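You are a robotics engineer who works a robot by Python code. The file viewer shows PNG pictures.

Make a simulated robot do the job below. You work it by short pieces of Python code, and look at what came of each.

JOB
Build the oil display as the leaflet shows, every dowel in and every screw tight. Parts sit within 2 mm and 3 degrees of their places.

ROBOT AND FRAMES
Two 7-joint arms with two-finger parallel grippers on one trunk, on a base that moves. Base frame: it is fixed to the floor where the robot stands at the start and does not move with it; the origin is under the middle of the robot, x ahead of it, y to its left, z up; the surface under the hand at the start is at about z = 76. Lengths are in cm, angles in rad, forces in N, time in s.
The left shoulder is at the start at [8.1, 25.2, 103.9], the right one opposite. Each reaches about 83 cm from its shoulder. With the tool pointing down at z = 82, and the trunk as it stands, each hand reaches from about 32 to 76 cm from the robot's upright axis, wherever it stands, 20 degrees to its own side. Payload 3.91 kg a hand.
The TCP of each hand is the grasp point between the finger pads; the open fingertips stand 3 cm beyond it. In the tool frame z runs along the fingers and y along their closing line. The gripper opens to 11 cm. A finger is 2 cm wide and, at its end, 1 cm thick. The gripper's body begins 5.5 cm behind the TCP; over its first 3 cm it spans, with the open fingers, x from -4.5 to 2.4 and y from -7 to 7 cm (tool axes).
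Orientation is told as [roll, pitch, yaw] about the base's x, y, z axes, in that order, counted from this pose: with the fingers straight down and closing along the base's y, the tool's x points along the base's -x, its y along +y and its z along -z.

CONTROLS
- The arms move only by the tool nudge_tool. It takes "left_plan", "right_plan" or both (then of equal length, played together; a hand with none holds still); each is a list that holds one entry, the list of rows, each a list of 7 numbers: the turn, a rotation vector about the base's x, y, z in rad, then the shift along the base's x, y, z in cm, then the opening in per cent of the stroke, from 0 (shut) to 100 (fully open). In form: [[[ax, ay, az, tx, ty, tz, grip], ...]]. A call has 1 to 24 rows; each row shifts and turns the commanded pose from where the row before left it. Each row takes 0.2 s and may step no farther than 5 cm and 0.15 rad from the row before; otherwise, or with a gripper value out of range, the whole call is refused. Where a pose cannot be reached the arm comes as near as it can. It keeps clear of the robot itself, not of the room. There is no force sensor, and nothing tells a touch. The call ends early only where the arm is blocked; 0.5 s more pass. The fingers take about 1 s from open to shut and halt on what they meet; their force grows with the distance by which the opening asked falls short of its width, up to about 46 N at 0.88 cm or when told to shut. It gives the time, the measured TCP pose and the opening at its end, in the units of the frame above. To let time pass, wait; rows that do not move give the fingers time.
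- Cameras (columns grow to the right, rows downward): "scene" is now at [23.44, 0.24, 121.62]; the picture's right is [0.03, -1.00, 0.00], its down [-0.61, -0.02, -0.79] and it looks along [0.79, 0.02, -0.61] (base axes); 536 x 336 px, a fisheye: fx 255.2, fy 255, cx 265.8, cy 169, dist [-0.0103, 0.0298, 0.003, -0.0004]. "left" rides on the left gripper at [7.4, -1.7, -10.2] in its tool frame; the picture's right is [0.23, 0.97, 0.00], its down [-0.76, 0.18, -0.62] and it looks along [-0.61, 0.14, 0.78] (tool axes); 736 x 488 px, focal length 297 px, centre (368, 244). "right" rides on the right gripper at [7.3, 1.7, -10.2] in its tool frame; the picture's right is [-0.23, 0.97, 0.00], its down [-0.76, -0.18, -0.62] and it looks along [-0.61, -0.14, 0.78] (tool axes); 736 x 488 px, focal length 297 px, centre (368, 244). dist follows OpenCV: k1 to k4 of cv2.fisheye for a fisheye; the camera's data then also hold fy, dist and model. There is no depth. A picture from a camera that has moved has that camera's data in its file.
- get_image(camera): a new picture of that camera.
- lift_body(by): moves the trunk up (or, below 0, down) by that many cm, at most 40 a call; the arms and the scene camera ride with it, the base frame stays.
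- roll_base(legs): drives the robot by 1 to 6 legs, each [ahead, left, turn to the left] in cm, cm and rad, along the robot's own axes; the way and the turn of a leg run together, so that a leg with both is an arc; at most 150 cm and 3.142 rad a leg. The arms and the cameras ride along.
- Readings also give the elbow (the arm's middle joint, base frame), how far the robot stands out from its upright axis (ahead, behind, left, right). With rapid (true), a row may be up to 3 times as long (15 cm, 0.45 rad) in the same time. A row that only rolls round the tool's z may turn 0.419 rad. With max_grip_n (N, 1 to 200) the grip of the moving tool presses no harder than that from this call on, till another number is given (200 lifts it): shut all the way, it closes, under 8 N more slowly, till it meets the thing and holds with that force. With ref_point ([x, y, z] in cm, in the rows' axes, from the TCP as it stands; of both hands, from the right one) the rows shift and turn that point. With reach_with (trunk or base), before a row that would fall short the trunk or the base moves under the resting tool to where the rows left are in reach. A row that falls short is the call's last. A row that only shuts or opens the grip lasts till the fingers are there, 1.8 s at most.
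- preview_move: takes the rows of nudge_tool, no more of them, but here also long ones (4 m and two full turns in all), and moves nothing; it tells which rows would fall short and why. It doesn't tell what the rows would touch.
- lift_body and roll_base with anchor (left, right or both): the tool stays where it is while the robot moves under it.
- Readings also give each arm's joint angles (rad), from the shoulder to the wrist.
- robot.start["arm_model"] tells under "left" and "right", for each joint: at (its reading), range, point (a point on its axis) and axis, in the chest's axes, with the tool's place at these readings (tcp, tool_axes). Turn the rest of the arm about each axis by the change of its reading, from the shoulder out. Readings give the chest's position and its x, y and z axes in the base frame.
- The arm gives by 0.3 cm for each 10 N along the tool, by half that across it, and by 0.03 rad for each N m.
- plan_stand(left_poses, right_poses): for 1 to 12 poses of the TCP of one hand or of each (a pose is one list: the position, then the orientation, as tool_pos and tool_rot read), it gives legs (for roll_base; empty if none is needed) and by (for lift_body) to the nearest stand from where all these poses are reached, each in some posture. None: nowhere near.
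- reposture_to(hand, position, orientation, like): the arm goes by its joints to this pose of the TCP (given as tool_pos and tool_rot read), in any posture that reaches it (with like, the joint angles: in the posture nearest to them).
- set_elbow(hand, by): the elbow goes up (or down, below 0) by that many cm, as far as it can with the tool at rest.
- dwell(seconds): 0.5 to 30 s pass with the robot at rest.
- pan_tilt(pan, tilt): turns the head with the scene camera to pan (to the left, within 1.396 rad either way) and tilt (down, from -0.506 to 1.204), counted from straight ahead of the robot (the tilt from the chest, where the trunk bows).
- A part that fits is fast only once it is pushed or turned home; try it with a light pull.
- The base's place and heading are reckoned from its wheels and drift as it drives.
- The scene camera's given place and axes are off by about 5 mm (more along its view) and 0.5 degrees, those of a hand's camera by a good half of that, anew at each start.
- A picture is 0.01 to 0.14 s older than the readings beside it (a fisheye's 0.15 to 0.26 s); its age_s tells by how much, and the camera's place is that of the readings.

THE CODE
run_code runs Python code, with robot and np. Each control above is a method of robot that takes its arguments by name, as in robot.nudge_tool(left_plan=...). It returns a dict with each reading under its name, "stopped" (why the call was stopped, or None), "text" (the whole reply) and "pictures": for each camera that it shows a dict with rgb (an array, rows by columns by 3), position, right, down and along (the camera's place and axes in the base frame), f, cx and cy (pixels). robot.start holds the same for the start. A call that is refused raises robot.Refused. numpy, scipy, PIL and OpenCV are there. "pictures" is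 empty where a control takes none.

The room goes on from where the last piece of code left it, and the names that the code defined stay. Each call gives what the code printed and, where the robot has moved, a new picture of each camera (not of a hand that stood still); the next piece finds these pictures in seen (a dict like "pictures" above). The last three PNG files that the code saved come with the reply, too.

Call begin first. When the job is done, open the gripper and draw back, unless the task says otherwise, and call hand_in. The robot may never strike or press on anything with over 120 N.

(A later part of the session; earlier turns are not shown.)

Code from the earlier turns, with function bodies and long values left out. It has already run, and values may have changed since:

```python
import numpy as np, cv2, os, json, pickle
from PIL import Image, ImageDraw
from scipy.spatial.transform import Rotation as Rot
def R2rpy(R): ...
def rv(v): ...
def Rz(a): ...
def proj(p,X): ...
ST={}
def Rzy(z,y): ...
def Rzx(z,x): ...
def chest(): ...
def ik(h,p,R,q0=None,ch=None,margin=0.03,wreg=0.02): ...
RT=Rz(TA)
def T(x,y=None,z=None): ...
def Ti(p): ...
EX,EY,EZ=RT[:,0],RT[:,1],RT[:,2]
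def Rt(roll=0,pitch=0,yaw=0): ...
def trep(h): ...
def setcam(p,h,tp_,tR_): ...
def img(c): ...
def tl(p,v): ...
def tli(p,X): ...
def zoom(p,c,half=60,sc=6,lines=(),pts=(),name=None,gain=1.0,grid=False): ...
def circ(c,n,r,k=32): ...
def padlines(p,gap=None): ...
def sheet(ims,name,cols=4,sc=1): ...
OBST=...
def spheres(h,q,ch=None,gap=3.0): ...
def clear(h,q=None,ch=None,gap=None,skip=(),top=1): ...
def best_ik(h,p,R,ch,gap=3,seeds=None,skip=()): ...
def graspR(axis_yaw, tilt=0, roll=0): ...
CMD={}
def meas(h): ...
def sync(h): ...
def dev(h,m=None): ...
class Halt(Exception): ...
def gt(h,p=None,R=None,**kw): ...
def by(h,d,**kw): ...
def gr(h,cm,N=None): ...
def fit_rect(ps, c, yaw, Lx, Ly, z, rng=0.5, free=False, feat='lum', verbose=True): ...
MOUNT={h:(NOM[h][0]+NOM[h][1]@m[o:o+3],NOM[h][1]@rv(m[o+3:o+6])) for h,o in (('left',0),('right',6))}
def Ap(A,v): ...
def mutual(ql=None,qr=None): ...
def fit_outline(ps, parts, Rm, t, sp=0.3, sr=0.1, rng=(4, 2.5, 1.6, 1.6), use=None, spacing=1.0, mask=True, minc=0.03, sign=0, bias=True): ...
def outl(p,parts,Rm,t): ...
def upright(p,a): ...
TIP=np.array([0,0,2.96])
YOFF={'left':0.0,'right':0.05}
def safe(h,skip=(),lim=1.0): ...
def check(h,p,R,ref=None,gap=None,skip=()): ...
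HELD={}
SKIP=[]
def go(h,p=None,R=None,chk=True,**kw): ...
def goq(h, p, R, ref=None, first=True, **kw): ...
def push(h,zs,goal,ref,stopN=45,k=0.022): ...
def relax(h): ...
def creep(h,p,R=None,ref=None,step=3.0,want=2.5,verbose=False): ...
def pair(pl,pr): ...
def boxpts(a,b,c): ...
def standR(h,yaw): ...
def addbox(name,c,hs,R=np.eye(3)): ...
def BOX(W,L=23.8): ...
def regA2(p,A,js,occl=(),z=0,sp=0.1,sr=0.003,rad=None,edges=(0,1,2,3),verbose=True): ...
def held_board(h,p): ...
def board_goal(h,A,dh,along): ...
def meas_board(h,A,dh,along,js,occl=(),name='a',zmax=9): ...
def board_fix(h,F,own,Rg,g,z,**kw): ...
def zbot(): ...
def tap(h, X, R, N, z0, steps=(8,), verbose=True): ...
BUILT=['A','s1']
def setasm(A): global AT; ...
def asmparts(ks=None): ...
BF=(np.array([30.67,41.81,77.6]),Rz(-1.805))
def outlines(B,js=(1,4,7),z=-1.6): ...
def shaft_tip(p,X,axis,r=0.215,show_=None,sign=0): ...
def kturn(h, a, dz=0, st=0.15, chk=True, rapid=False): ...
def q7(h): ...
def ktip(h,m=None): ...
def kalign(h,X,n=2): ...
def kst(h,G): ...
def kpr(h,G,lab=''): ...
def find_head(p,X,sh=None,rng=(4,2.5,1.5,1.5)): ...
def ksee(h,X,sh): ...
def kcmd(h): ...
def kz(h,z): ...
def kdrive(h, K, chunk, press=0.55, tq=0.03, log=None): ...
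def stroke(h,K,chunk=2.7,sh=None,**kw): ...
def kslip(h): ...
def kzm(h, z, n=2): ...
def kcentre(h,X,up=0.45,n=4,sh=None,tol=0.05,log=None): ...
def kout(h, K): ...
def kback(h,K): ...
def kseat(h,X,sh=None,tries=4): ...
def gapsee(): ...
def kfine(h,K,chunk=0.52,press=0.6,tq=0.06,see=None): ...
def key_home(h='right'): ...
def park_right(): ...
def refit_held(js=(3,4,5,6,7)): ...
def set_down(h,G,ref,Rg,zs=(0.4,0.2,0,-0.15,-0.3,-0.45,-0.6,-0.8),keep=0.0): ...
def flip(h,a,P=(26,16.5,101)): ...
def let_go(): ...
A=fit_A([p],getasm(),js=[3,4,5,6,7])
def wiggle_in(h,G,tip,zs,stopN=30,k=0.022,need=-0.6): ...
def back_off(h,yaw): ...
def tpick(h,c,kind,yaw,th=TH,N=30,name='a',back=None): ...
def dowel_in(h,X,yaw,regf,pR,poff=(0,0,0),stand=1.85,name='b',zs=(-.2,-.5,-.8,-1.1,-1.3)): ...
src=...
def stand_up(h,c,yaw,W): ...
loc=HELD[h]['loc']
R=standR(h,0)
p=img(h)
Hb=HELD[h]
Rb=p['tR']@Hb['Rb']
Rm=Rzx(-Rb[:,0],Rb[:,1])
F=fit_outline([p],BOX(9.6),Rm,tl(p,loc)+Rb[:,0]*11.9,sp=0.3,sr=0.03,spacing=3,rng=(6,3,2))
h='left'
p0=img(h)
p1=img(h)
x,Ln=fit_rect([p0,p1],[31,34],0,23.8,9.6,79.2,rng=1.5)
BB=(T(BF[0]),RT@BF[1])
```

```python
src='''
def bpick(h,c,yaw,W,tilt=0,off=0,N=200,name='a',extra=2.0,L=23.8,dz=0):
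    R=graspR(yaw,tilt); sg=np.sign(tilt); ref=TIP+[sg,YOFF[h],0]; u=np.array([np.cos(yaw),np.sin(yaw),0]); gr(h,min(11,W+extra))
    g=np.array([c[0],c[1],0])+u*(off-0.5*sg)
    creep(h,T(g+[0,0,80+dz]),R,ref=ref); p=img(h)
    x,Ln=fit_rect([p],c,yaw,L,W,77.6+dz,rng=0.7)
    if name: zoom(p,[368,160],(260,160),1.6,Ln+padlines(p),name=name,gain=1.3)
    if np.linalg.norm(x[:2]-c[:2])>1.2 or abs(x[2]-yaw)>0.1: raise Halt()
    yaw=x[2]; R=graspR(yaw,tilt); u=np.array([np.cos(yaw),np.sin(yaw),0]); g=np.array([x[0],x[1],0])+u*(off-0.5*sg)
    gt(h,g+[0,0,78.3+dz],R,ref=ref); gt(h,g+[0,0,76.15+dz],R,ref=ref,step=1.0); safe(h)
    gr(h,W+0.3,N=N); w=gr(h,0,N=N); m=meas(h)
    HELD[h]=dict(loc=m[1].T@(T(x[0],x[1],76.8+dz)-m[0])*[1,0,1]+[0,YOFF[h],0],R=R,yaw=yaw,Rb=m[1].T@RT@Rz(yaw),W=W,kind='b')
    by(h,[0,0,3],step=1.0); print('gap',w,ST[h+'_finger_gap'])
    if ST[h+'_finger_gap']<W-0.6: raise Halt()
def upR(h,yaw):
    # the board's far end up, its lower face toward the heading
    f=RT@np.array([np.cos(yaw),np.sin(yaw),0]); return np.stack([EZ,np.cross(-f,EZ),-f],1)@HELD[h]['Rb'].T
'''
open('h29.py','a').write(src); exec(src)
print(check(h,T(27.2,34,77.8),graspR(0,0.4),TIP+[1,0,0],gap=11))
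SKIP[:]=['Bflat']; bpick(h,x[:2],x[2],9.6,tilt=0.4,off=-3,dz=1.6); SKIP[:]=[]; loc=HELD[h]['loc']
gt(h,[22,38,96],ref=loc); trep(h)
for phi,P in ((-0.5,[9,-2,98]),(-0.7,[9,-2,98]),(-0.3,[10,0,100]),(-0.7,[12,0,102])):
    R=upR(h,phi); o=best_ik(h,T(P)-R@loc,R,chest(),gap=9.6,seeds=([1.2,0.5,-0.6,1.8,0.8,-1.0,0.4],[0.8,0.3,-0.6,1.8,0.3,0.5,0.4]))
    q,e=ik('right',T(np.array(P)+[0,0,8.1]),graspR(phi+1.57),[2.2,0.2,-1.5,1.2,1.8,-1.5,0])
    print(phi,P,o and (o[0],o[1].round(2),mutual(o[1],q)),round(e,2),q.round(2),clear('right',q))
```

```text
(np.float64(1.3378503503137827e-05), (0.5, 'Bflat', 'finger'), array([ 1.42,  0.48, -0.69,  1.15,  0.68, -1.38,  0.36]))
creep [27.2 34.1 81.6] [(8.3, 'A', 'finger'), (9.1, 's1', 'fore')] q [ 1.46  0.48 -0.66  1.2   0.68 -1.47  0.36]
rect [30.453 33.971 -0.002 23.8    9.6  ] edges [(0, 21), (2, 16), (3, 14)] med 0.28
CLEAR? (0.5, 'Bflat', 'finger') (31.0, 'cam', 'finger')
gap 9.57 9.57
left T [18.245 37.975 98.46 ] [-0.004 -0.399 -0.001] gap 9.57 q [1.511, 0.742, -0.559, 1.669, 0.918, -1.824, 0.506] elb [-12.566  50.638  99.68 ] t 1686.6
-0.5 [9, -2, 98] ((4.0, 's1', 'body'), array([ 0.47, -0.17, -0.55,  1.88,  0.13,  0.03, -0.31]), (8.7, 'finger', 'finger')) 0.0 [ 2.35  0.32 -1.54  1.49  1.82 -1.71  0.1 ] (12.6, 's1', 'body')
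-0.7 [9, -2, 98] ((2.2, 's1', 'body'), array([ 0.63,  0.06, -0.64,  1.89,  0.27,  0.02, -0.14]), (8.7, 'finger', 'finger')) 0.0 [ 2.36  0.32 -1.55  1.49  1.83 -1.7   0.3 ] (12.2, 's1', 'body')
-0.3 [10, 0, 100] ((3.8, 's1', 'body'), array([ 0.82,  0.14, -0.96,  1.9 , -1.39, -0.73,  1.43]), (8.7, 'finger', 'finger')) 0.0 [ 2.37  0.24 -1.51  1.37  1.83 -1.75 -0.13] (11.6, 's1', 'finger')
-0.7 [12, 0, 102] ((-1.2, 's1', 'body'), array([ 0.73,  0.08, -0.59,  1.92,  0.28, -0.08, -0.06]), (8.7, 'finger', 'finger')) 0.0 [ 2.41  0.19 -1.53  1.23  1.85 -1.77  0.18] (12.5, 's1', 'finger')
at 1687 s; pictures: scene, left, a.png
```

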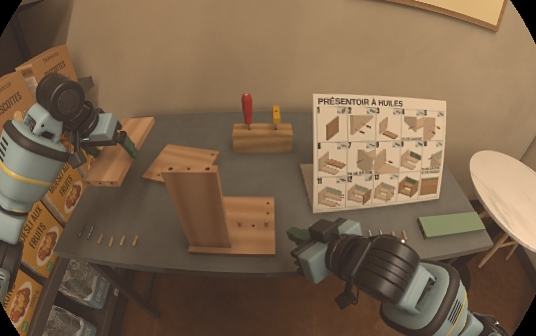

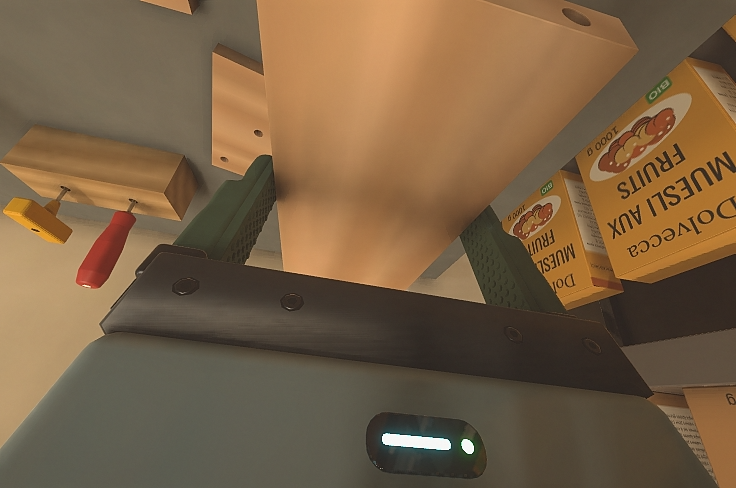

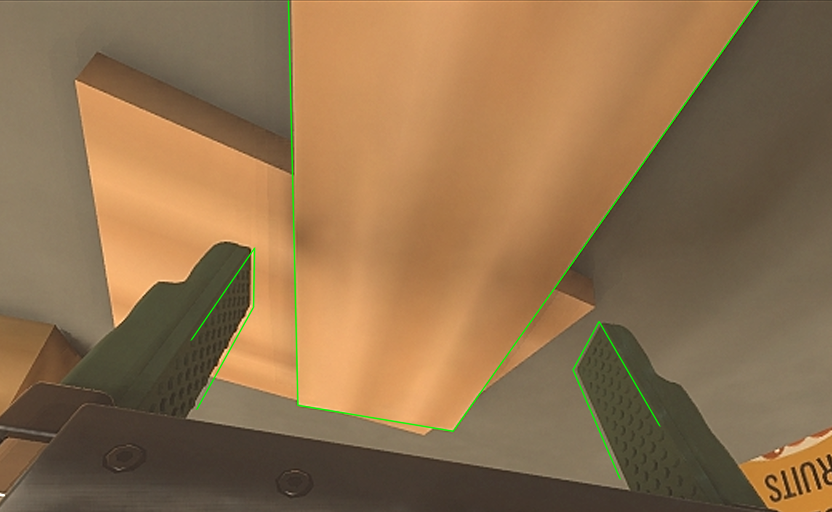

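```python
src='''
HP={}
def heldclear(h,p,R):
    if h not in HP: return (99,)
    P=Ti(p+HP[h]@R.T); out=[(round(float(f(P).min()),1),k,'held') for k,f in OBST.items() if k not in SKIP]
    o='left' if h=='right' else 'right'
    if 'other' not in SKIP:
        S,N=spheres(o,ST[o+'_joint angles'],gap=ST[o+'_finger_gap']); out.append((round(float((np.linalg.norm(P[:,None]-S[None,:,:3],axis=2)-S[None,:,3]).min()),1),o,'held'))
    return min(out)
def gridbox(a,b,c,st=2.0): return boxpts(*[np.linspace(x[0],x[1],max(2,int((x[1]-x[0])/st)+1)) for x in (a,b,c)])
def pathcheck(h,p,R,ref=None,lim=0.8):
    p0,Rc=CMD[h]; R=Rc if R is None else R; ref=np.zeros(3) if ref is None else np.array(ref,float)
    a0=p0+Rc@ref; a1=a0 if p is None else np.array(p,float); dr=Rot.from_matrix(R@Rc.T).as_rotvec()
    n=int(np.ceil(max(np.linalg.norm(a1-a0)/3,np.linalg.norm(dr)/0.2)-1e-9)); q=np.array(ST[h+'_joint angles']); worst=(99,)
    if np.linalg.norm(a1-a0)<1.0 and np.linalg.norm(dr)<0.05: return
    c0=min(clear(h,skip=SKIP)[0],mutual()[0],heldclear(h,p0,Rc)[0])
    for i in range(1,n+1):
        Ri=rv(dr*i/n)@Rc; pi=a0+(a1-a0)*i/n-Ri@ref; q,e=ik(h,pi,Ri,q,margin=0.0)
        if e>0.8: print('REACH',h,i,n,round(e,1),q.round(2),'to',Ti(a1)); raise Halt()
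        c=clear(h,q,skip=SKIP); m=mutual(**{'ql' if h=='left' else 'qr':q})
        for w in (c,m,heldclear(h,pi,Ri)):
            if w[0]<worst[0]: worst=w+(i,n)
    if worst[0]<min(lim,c0-0.3): print('PATH',h,worst,'to',Ti(a1)); raise Halt()
'''
open('h30.py','w').write(src); exec(src)
Hb=HELD['left']; HP['left']=loc+gridbox([-11.9,11.9],[-4.8,4.8],[-.8,.8])@Hb['Rb'].T
gt('right',[2,-14,98]); gt('right',[4,-26,116],Rt(0,-0.2,0.6)); trep('right')
h='left'; gt(h,[16,34,109],ref=loc); gt(h,[8,2,109],Rz(-0.5)@CMD[h][1],ref=loc); trep(h)
R=upR(h,-0.5); Rm_=rv(0.5*Rot.from_matrix(R@CMD[h][1].T).as_rotvec())@CMD[h][1]
gt(h,[6,-2,106],Rm_,ref=loc); print(clear(h,top=2),heldclear(h,*CMD[h])); trep(h)
```

```text
right T [  3.974 -25.894 115.98 ] [ 0.001 -0.201  0.601] gap 0.01 q [2.213, 0.927, -1.002, 1.78, 1.761, -2.018, 0.307] elb [-15.657 -46.117 115.68 ] t 1689.5
left T [  4.946   3.739 111.58 ] [ 0.002 -0.396 -0.502] gap 9.57 q [2.236, 0.288, -1.208, 1.798, 1.473, -1.73, 1.012] elb [ -3.541  36.367 117.91 ] t 1693.1
[(7.5, 's1', 'finger'), (24.9, 'd5', 'finger')] (8.1, 's1', 'held')
left T [  2.177   0.079 105.21 ] [-0.003 -1.182 -0.499] gap 9.57 q [2.056, 0.347, -1.494, 2.328, 0.426, -1.527, 1.485] elb [ -3.135  37.423 110.34 ] t 1695.0
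at 1695 s; pictures: scene, right, left
```

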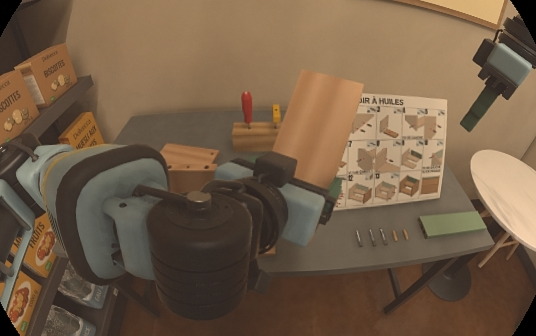

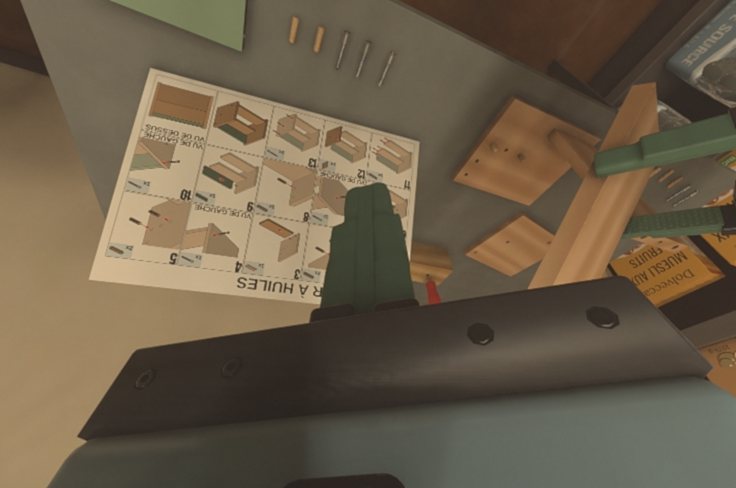

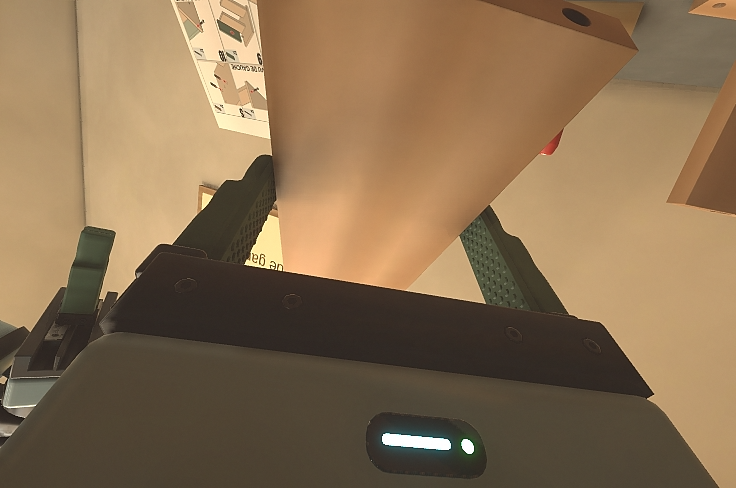

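```python
gt(h,[9,-4,100],R,ref=loc,step=3,astep=0.1); trep(h); print(clear(h,top=2),heldclear(h,*CMD[h]))
def lboard(p=None):
    m=meas('left') if p is None else (p['tp'],p['tR']); Rb=m[1]@HELD['left']['Rb']; c=m[0]+m[1]@HELD['left']['loc']; up=Rb[:,0]*np.sign(Rb[2,0])
    return Rzx(up,Rb[:,1]),c-up*11.9
Rm,t=lboard(); topc=t+Rm[:,2]*23.8; print(Ti(topc),RT.T@Rm)
gr('right',3.6); Rr=graspR(-0.5+np.pi/2)
go('right',topc+RT@[-2,-12,7],Rr); go('right',topc+[0,0,4.5]); trep('right')
pl,pr=pair(img('left'),img('right')); Rm,t=lboard(pl)
F=fit_outline([pr],BOX(9.6),Rm,t,sp=0.3,sr=0.01,spacing=2,rng=(8,4,2)); print(F['x'].round(3),F['n'],F['med'])
Lt=[(boxpts([-4.8,4.8],[-.8,.8],[23.8])[[0,1,3,2,0]]@F['R'].T+F['t'])]+[circ(F['t']+F['R']@[o_,0,23.8],F['R'][:,2],r_) for o_,r_ in ((-3.2,.4),(0,.25),(3.2,.4))]
zoom(pr,[368,160],(200,160),2.5,outl(pr,BOX(9.6),F['R'],F['t'])+Lt,name='a',gain=1.3)
```

```text
left T [ 6.832 -2.819 96.28 ] [ 3.132 -1.175  2.652] gap 9.57 q [1.705, 0.255, -1.901, 1.881, -0.955, -1.412, 1.93] elb [-5.441 34.604 98.44 ] t 1697.0
[(5.6, 's1', 'body'), (5.9, 'table', 'cam')] (9.3, 'd5', 'held')
[  9.066  -4.064 111.963] [[ 0.477 -0.879  0.001]
 [ 0.879  0.477 -0.004]
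 [ 0.003  0.003  1.   ]]
right T [  9.118  -4.025 116.56 ] [0.001 0.    1.071] gap 3.62 q [2.538, 0.298, -1.531, 1.309, 1.965, -1.847, -0.017] elb [ -7.759 -27.859 126.21 ] t 1701.5
[-0.     0.124 -0.057  0.002  0.002  0.001 -0.191] [192] 0.13322507294657696
at 1702 s; pictures: scene, right, left, a.png
```

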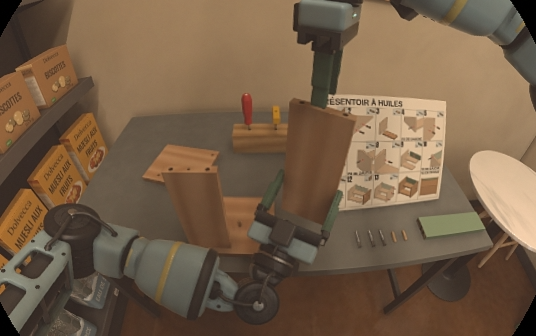

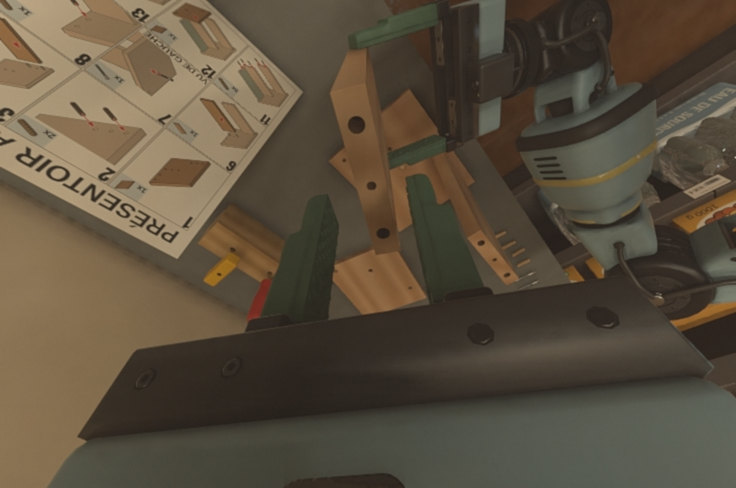

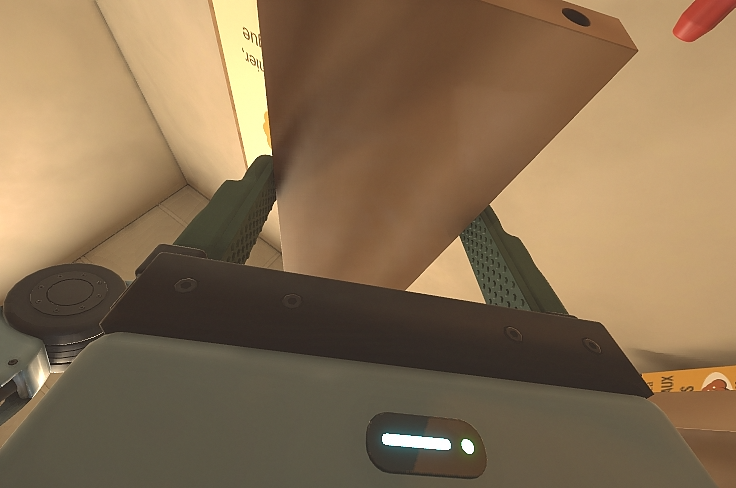

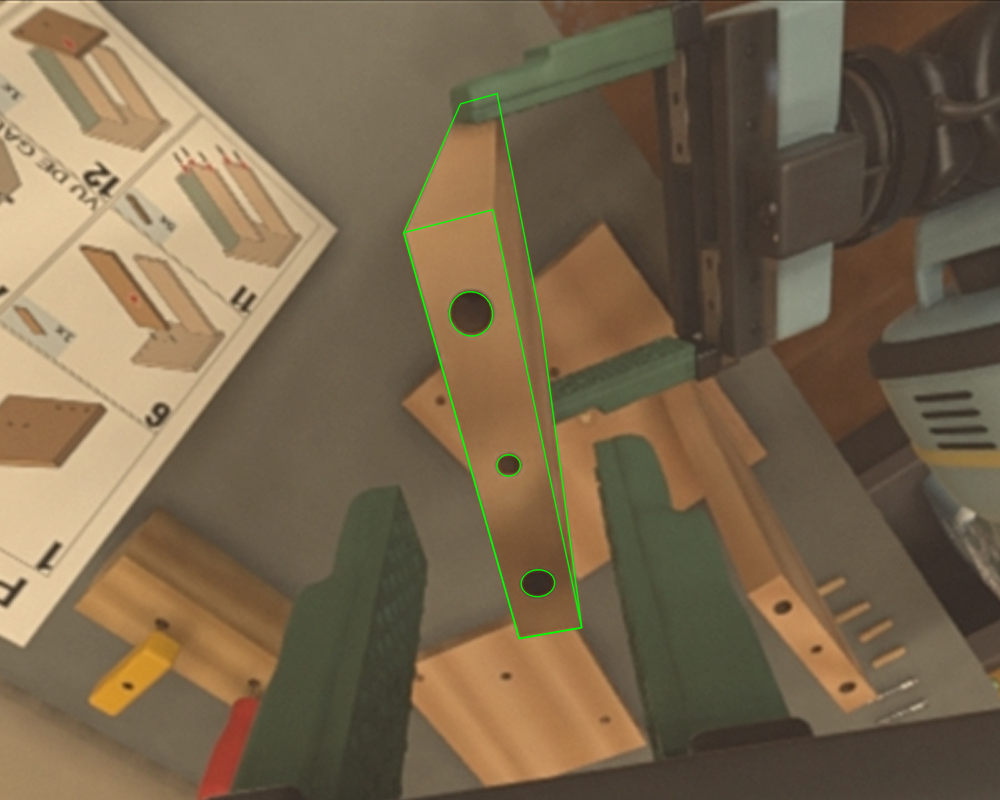

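```python
src='''
def take_top(h,F,W,depth=3.8):
    o='left' if h=='right' else 'right'; topc=F['t']+F['R'][:,2]*23.8; x=F['R'][:,0]*np.sign(F['R'][:,0]@CMD[h][1][:,0]); R=Rzx(-F['R'][:,2],x); ref=np.array([0,YOFF[h],0])
    m=meas(h); go(h,CMD[h][0]+CMD[h][1]@ref+(topc+F['R'][:,2]*4-m[0]-m[1]@ref),R@m[1].T@CMD[h][1],ref=ref); go(h,CMD[h][0]-F['R'][:,2]*(4+depth),step=2)
    gr(h,2.0,N=200); w=gr(h,0); m=meas(h); print('gap',w,dev(h,m),dev(o,meas(o)))
    if abs(w-1.6)>0.15: raise Halt()
    Rl=m[1].T@F['R']; Rl=Rzy(Rl[:,2]*[1,0,1],[0,np.sign(Rl[1,1]),0]); bot=m[1].T@(F['t']-m[0]); bot[1]=YOFF[h]
    HELD[h]=dict(kind='top',Rl=Rl,bot=bot,W=W); HP.pop(o,None); HP[h]=bot+gridbox([-W/2,W/2],[-.8,.8],[0,23.8])@Rl.T
    gr(o,W+0.4); gr(o,min(11,W+2)); sync(o); HELD.pop(o); go(o,CMD[o][0]-CMD[o][1][:,2]*4,step=1.5)
'''
open('h30.py','a').write(src); exec(src)
take_top('right',F,9.6); trep('left'); print(HELD['right'])
pl,pr=pair(img('left'),img('right')); Rm,t=held_board('right',pr)
sheet([zoom(p,[368,200],(260,200),1.3,outl(p,BOX(9.6),Rm,t),gain=1.2) for p in (pl,pr)],'a')
Xo=Ap(A,[14.8,7.8,2])
for cam,yaw,el in (([-6,10,86],-0.8,0.5),([-8,9,86],-0.7,0.4),([-8,8,85],-0.6,0.35)):
    f=RT@np.array([np.cos(yaw),np.sin(yaw),0]); Ro=Rzx(np.cos(el)*f-np.sin(el)*EZ,-EZ); po=T(cam)-Ro@MOUNT['left'][0]
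    pp=setcam(dict(pl),'left',po,Ro); print(Ti(po).round(1),check('left',po,Ro,gap=0),proj(pp,[Ap(A,[10,7,0]),Ap(A,[19.6,7,0]),Ap(A,[19.6,7,8]),Ap(A,[20,0,0])]).round(0).tolist())
```

```text
gap 1.6 (array([ 0.004, -0.061, -0.019]), array([ 0.002, -0.001,  0.   ])) (array([-0.001, -0.041,  0.204]), array([ 0.004,  0.001, -0.007]))
left T [ 3.801 -0.915 94.74 ] [ 3.135 -1.175  2.642] gap 10.96 q [1.663, 0.298, -1.95, 1.969, -1.021, -1.47, 1.906] elb [-6.292 36.449 97.24 ] t 1706.7
{'kind': 'top', 'Rl': array([[-1.   ,  0.   , -0.005],
       [ 0.   ,  1.   ,  0.   ],
       [ 0.005,  0.   , -1.   ]]), 'bot': array([-0.004,  0.05 , 19.908]), 'W': 9.6}
[ 4.4  2.2 87.4] (np.float64(0.0005474393389030113), (1.5, 's1', 'body'), array([ 2.05,  0.49, -2.05,  2.16,  0.03, -0.87,  1.68])) [[722.0, 62.0], [493.0, 80.0], [461.0, 207.0], [438.0, 12.0]]
[ 2.9  2.5 88.7] (np.float64(5.8135231291852565e-05), (3.5, 's1', 'body'), array([ 1.98,  0.48, -2.02,  2.24, -0.1 , -1.08,  1.74])) [[708.0, 47.0], [498.0, 50.0], [461.0, 177.0], [458.0, -19.0]]
[ 3.4  2.7 88.3] (np.float64(0.0002402097336540879), (3.9, 's1', 'body'), array([ 1.86,  0.47, -1.95,  2.22, -0.16, -1.2 ,  1.71])) [[680.0, 53.0], [481.0, 43.0], [443.0, 173.0], [445.0, -26.0]]
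at 1707 s; pictures: scene, right, left, a.png
```

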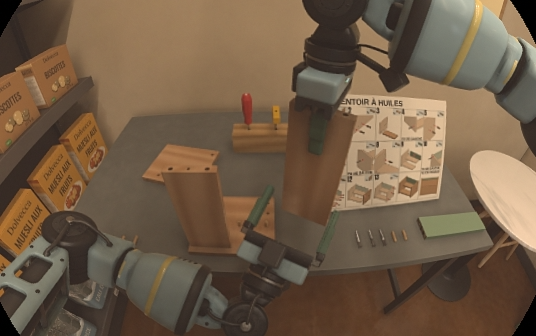

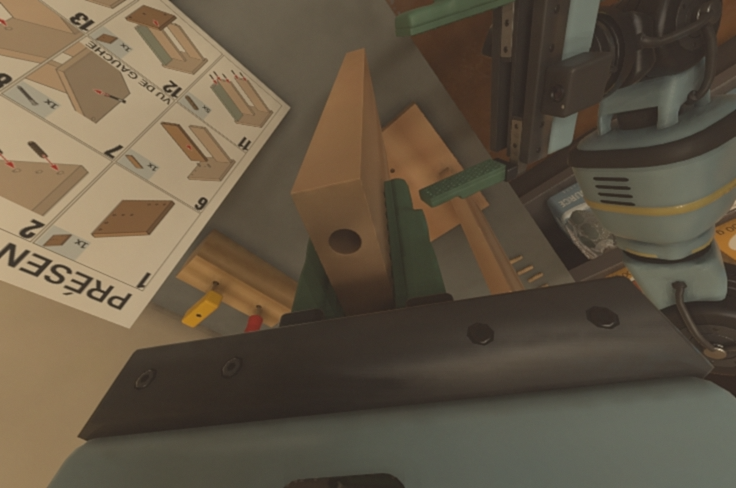

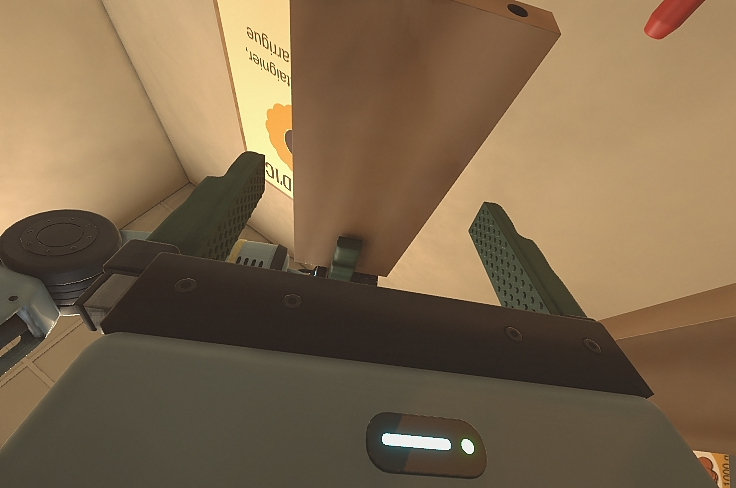

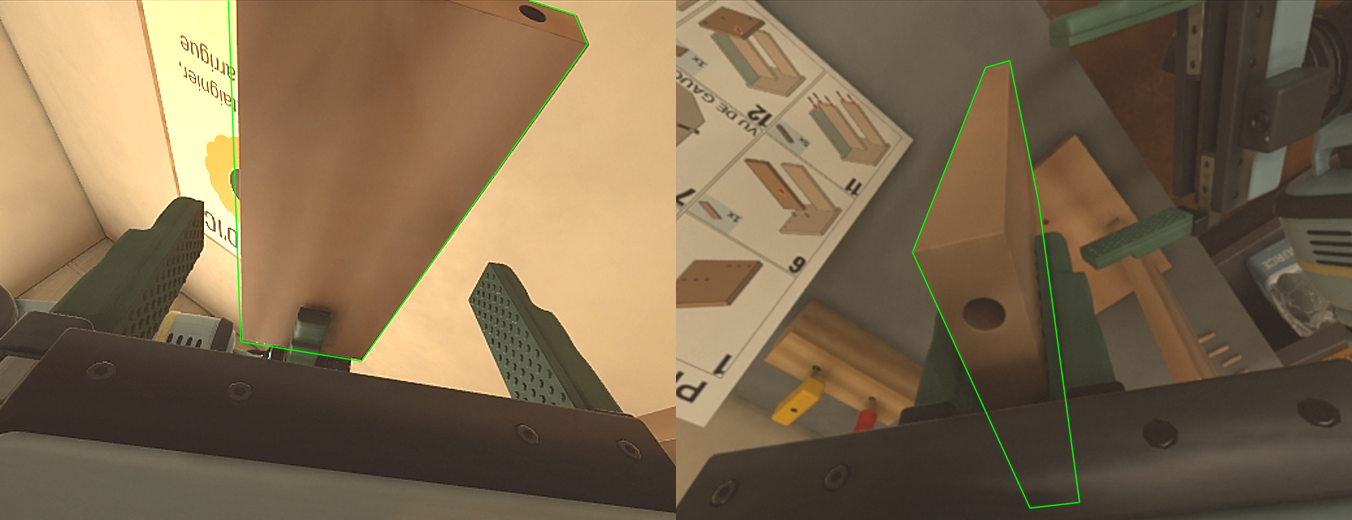

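```python
def obsR(h,cam,yaw,el):
    f=RT@np.array([np.cos(yaw),np.sin(yaw),0]); Ro=Rzx(np.cos(el)*f-np.sin(el)*EZ,-EZ); return T(cam)-Ro@MOUNT[h][0],Ro
for cam,yaw,el in (([-8,8,86],-0.5,0.6),([-9,6,86],-0.45,0.6),([-9,6,85],-0.35,0.55),([-10,5,86],-0.3,0.6)):
    po,Ro=obsR('left',cam,yaw,el); pp=setcam(dict(pl),'left',po,Ro); print(Ti(po).round(1),check('left',po,Ro,gap=0),proj(pp,[Ap(A,[10,7,0]),Ap(A,[19.6,7,0]),Ap(A,[19.6,7,8]),Ap(A,[20,0,0])]).round(0).tolist())
h='right'; bot=HELD[h]['bot']; Rg,g=board_goal(h,A,(14.8,7.8),'d'); Rr=Rg@HELD[h]['Rl'].T; print(R2rpy(RT.T@Rr),check(h,g+[0,0,2.2],Rr,bot),check(h,g,Rr,bot))
```

```text
[ 4.3  3.6 86.2] (np.float64(4.920525390972777e-05), (2.6, 's1', 'body'), array([ 1.89,  0.44, -1.88,  2.17,  0.2 , -1.25,  1.62])) [[576.0, 123.0], [421.0, 116.0], [399.0, 225.0], [387.0, 58.0]]
[ 3.5  2.2 86.2] (np.float64(4.6046989315364086e-05), (4.2, 's1', 'body'), array([ 1.81,  0.38, -1.81,  2.16,  0.19, -1.36,  1.59])) [[586.0, 132.0], [435.0, 121.0], [413.0, 228.0], [415.0, 66.0]]
[ 3.8  3.5 85.8] (np.float64(4.042279771719664e-05), (4.4, 's1', 'body'), array([ 1.74,  0.39, -1.79,  2.16,  0.09, -1.46,  1.62])) [[549.0, 131.0], [406.0, 113.0], [384.0, 221.0], [385.0, 61.0]]
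[ 2.9  3.1 86.2] (np.float64(4.149729677675395e-05), (5.4, 's1', 'body'), array([ 1.7 ,  0.35, -1.72,  2.17,  0.15, -1.56,  1.59])) [[535.0, 137.0], [403.0, 120.0], [384.0, 223.0], [390.0, 70.0]]
[ 0.    -0.005  1.562] (np.float64(3.659560655540353e-05), (3.7, 's1', 'body'), array([ 2.27, -0.  , -1.65,  1.06,  1.78, -1.59, -0.52])) (np.float64(3.4680865002461335e-05), (1.7, 's1', 'body'), array([ 2.23,  0.  , -1.67,  1.08,  1.76, -1.56, -0.51]))
at 1707 s; pictures: none, as the robot has not moved
```

```python
po,Ro=obsR('left',[-9.5,5.5,85.5],-0.35,0.58)
by('left',[-3,2,0]); gr('left',0); go(h,g+RT@[1,-3,9],Rr,ref=bot); go('left',po+[0,0,4],Ro,step=3,astep=0.1); go('left',po); trep('left')
go(h,g+[0,0,5],ref=bot); go(h,g+[0,0,2.8],ref=bot,step=1.5)
OCC=[(asmparts(['s1']),A[1],A[0])]
F,own,Rg,g=meas_board(h,A,(14.8,7.8),'d',[4,6,7],OCC)
```

```text
left T [ 3.185  3.052 85.78 ] [-0.007 -0.996 -0.34 ] gap 0.0 q [1.679, 0.375, -1.726, 2.162, 0.101, -1.494, 1.567] elb [-6.041 38.48  98.77 ] t 1713.6
 reg left [4] [18, 24, 17] [ 0.13 -0.03  0.03] [0.001 0.001 0.004] med 0.12
 reg right [6, 7] [15, 24, 11] [ 0.25  0.13 -0.09] [ 0.001 -0.     0.004] med 0.2
bottom-goal (d,h,z) [-0.38   0.196  2.802] rot [ 0.001  0.005 -0.011] fit [ 0.053 -0.044  0.059 -0.    -0.003 -0.012 -0.151 -0.174] [136, 154] 0.12
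at 1715 s; pictures: scene, right, left, a.png
```

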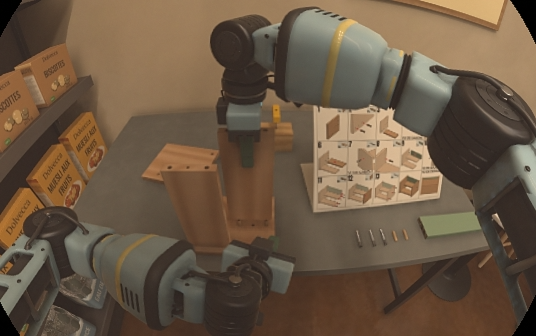

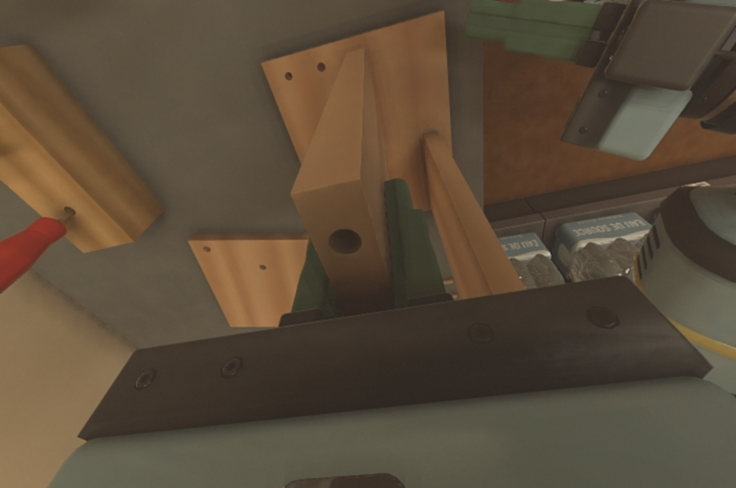

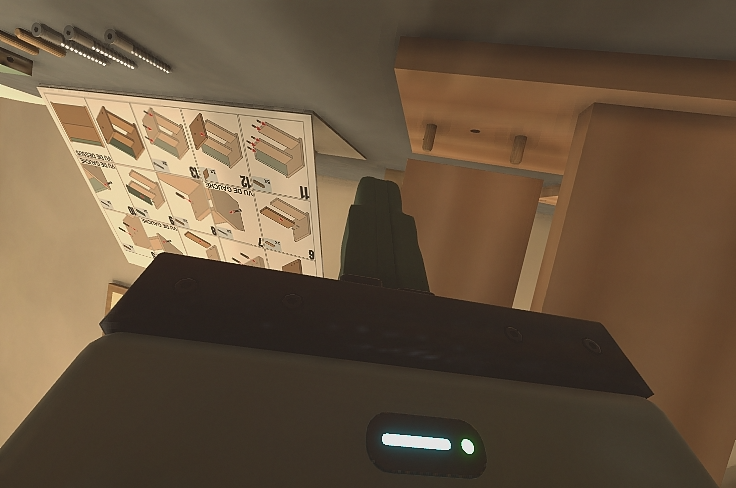

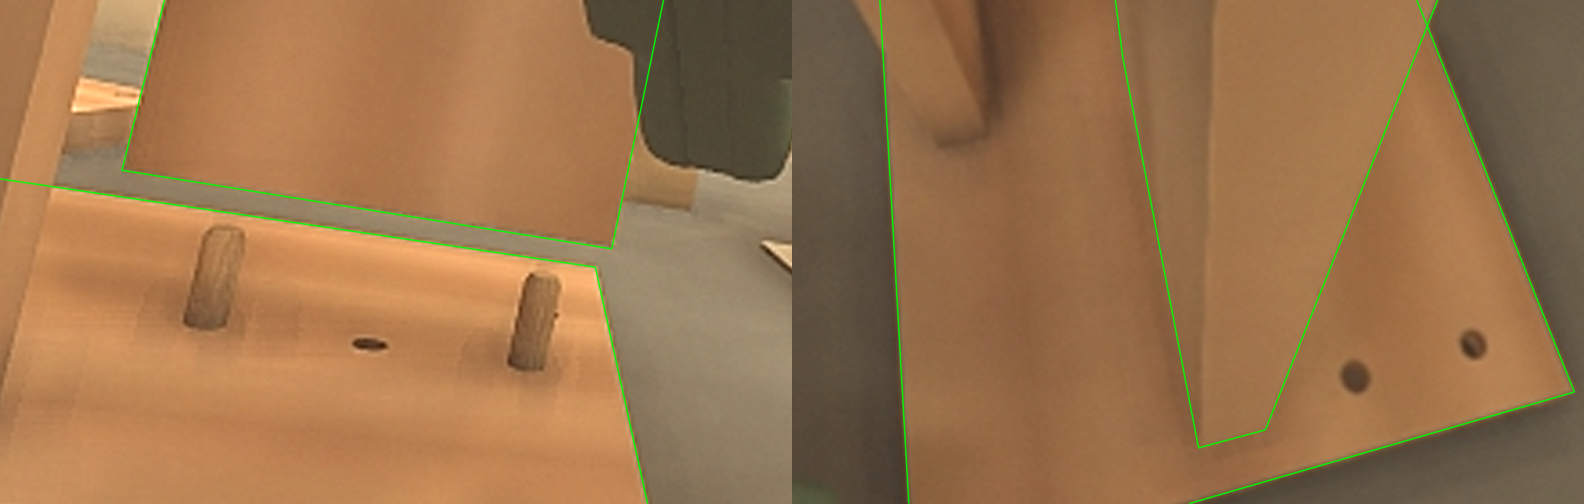

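```python
for z in (2.25,2.05):
    bot=board_fix(h,F,own,Rg,g,z,free=False); F,own,Rg,g=meas_board(h,A,(14.8,7.8),'d',[4,6,7],OCC)
```

```text
reg left [4] [18, 23] [ 0.12 -0.03  0.02] [0.001 0.001 0.005] med 0.11
 reg right [6, 7] [16, 21, 11] [ 0.29  0.15 -0.11] [0.001 0.    0.006] med 0.2
bottom-goal (d,h,z) [ 0.085 -0.016  2.332] rot [ 0.    -0.004  0.011] fit [ 0.037 -0.03   0.069 -0.    -0.003 -0.008 -0.085 -0.326] [140, 166] 0.13
 reg left [4] [18, 20] [ 0.11 -0.04  0.03] [0.001 0.001 0.005] med 0.14
 reg right [6, 7] [16, 24, 11] [ 0.29  0.16 -0.07] [0.001 0.    0.006] med 0.15
bottom-goal (d,h,z) [-0.049  0.024  2.046] rot [-0.001  0.003 -0.001] fit [ 0.017 -0.026  0.06   0.    -0.002 -0.009 -0.084 -0.464] [145, 162] 0.13
at 1717 s; pictures: scene, right, a.png
```

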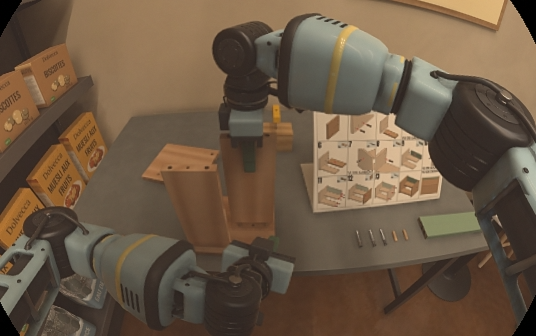

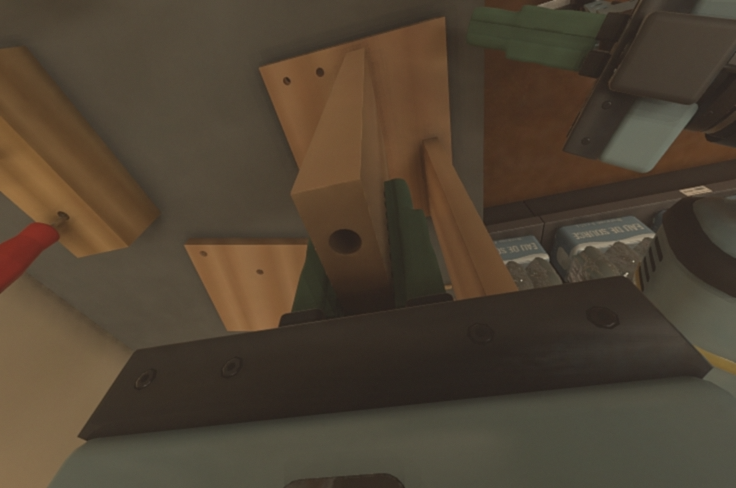

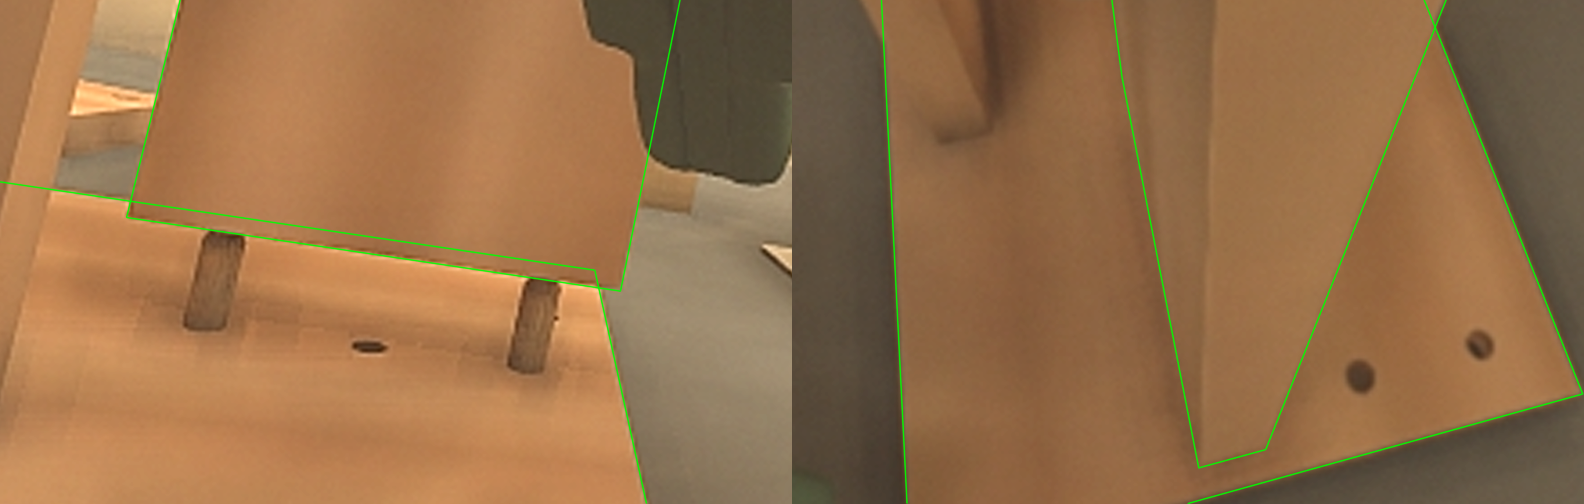

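```python
bot=tli(own,F['t']); m=meas(h); G=CMD[h][0]+CMD[h][1]@bot-[0,0,2.046]+A[1][:,0]*0.03; zoff=(m[0]+m[1]@bot-G)[2]-2.046; print(zoff)
SKIP[:]=['A','d3','d5','s1']
o=push(h,[1.75,1.5,1.2,0.8],G,bot,30,k=0.03)
if o[-1][1]<1.55:
    o=push(h,[0.3,-0.3,-0.9,-1.4,-1.8,-2.1],G,bot,80,k=0.03)
F,own,Rg,g=meas_board(h,A,(14.8,7.8),'d',[6,7],OCC); relax(h)
```

```text
0.09458437441467238
  cmd 1.75 at 1.82  2 N [-0.01  0.06];  cmd 1.50 at 1.66  5 N [-0.13  0.1 ];  cmd 1.20 at 1.61  13 N [-0.11  0.09];  cmd 0.80 at 1.50  23 N [0.08 0.09];
  cmd 0.30 at 1.31  33 N [0.01 0.04];  cmd -0.30 at 1.11  46 N [-0.06  0.06];  cmd -0.90 at 0.94  61 N [0.11 0.13];  cmd -1.40 at 0.90  76 N [0.05 0.05];  cmd -1.80 at 0.67  82 N [-0.01  0.22];
 reg left [] [18, 11] [-0.07  0.25  0.01] [ 0.001 -0.     0.001] med 0.11
 reg right [6, 7] [15, 22, 11] [ 0.23  0.12 -0.07] [ 0.  0. -0.] med 0.19
bottom-goal (d,h,z) [-0.074  0.028  0.756] rot [ 0.005  0.007 -0.004] fit [ 0.03  -0.029  0.243 -0.003 -0.003 -0.004  0.482 -0.045] [151, 168] 0.19
at 1722 s; pictures: scene, right, a.png
```

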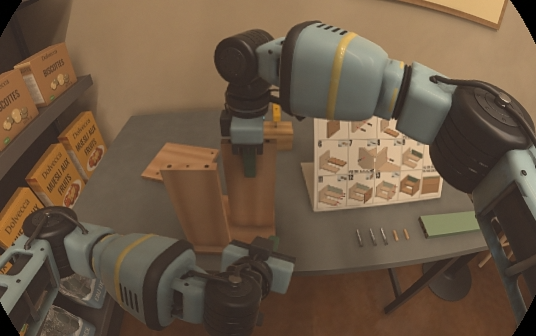

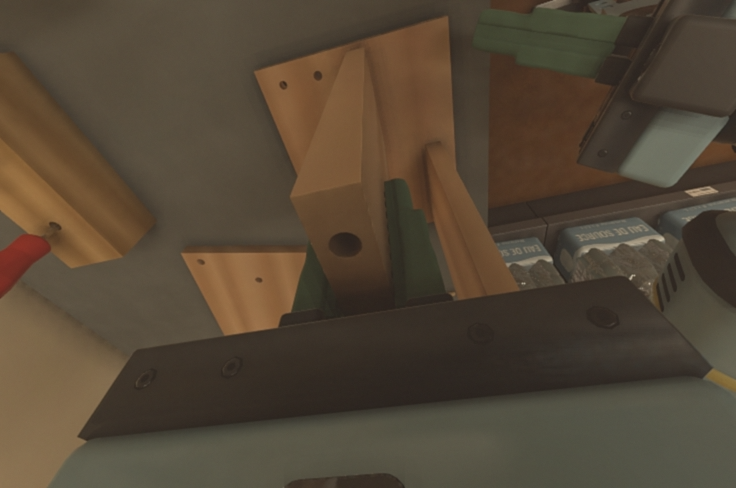

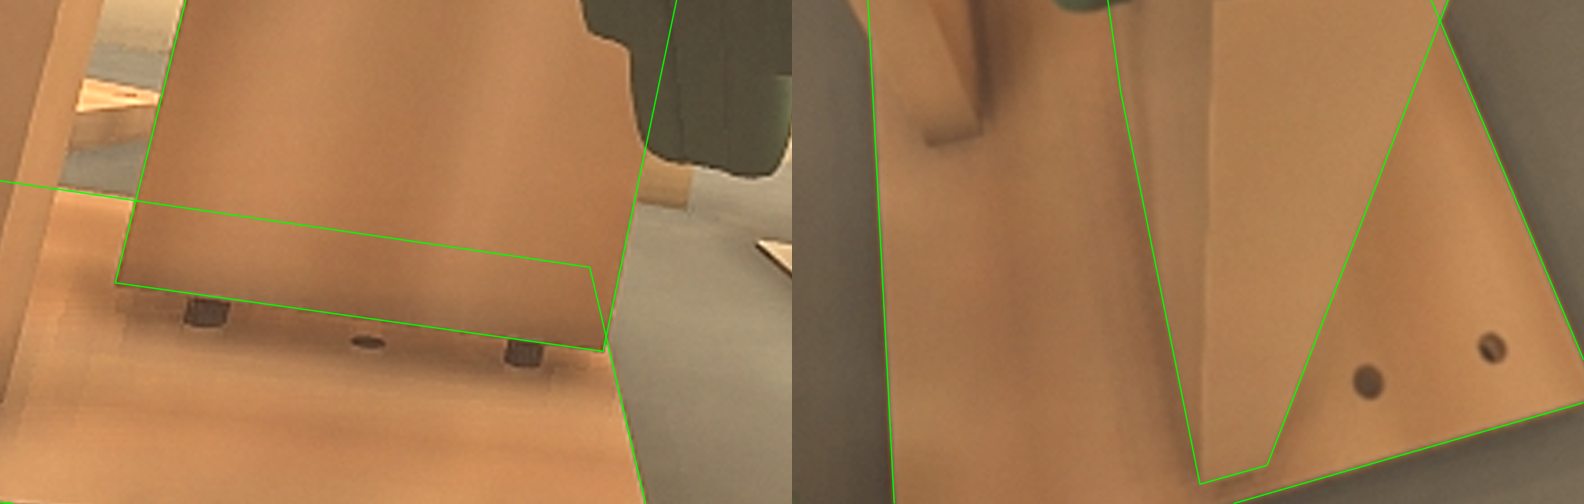

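```python
gr(h,2.0); gr(h,3.4); HP.pop(h); HELD.pop(h); sync(h); BUILT[:]=['A','s1','s2']; OBST.pop('d3'); OBST.pop('d5'); setasm(A); SKIP[:]=['s2']
by(h,[0,0,9],step=2); gr(h,0); Xs=Ap(A,[14.8,7.8,23.8]); Rp=graspR(1.562)
z=tap(h,Xs,Rp,[50,75,90,98,98,98],0.75)
def gap_from_left(k,dh,W,along,js):
    p=regA2(img('left'),A,js,[(asmparts([b for b in BUILT if b!='A']),A[1],A[0])],verbose=False); Rg=A[1] if along=='d' else A[1]@Rz(np.pi/2)
    F=fit_outline([p],BOX(W),Rg,Ap(A,[*dh,0.4]),sp=[0.1,0.02,0.5],sr=[0.001,0.01,0.001],spacing=2,rng=(5,3,2),use=lambda k,X:X[2]<5)
    Image.fromarray(upright(p,zoom(p,Ap(A,[*dh,1]),(110,50),5,gain=1.4))).save('a.png'); return ((F['t']-Ap(A,[*dh,0]))@A[1]).round(2),F['x'][3:6].round(3)
print(gap_from_left('s2',(14.8,7.8),9.6,'d',[]))
```

```text
STOPPED: stopped in row 1 (right hand): the arm was blocked; the commanded pose is now the measured one
DEV right [0.228 0.083 2.851] [ 0.003 -0.009 -0.001] ['stopped in row 1 (right hand): the arm was blocked; the commanded pose is now the measured one']
right T [ 14.314   7.018 104.78 ] [-0.009 -0.003  1.561] gap 0.01 q [2.367, -0.03, -1.618, 0.99, 1.833, -1.67, -0.555] elb [ -4.455 -17.265 119.66 ] t 1729.4
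Traceback (most recent call last):
  File "code188", line 3, in <module>
    z=tap(h,Xs,Rp,[50,75,90,98,98,98],0.75)
  File "code101", line 9, in tap
    c=z-n*0.03; go(h,X+[0,0,c],ref=ref,free=False,chk=False,step=0.5); z=zz(); log.append((round(float(z),2),int((z-c)/0.03)))
                ~~^^^^^^^^^^^^^^^^^^^^^^^^^^^^^^^^^^^^^^^^^^^^^^^^^^^
Halt
at 1729 s; pictures: scene, right
```

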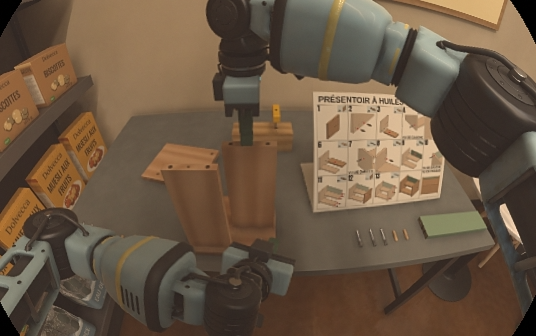

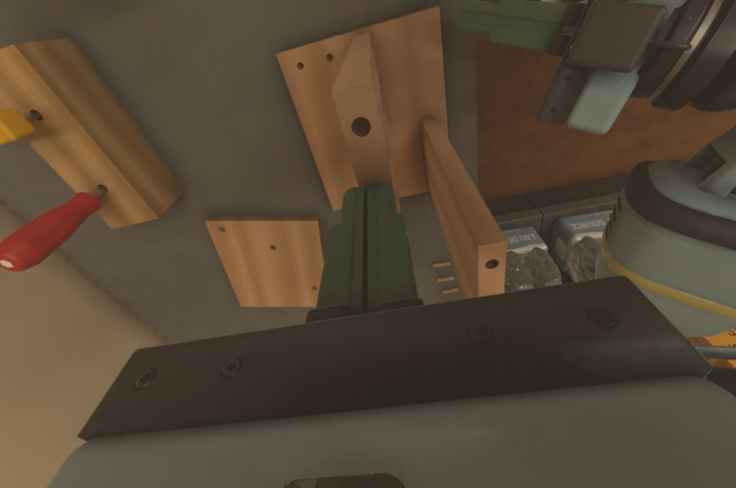

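```python
by(h,[0,0,3],step=1.5,free=False); sync(h)
src='''
def gap_from(o,dh,W,along,js=()):
    p=regA2(img(o),A,js,[(asmparts([b for b in BUILT if b!='A']),A[1],A[0])],verbose=False); Rg=A[1] if along=='d' else A[1]@Rz(np.pi/2)
    F=fit_outline([p],BOX(W),Rg,Ap(A,[*dh,0.4]),sp=[0.1,0.02,0.5],sr=[0.001,0.01,0.001],spacing=2,rng=(5,3,2),use=lambda k,X:X[2]<5)
    Image.fromarray(upright(p,zoom(p,Ap(A,[*dh,1]),(110,50),5,gain=1.4))).save('a.png'); return ((F['t']-Ap(A,[*dh,0]))@A[1]).round(2),F['x'][3:6].round(3)
'''
open('h30.py','a').write(src); exec(src)
print(gap_from('left',(14.8,7.8),9.6,'d'))
```

```text
(array([-0.07, -0.  ,  0.39]), array([ 0.   , -0.001, -0.   ]))
at 1730 s; pictures: scene, right, a.png
```

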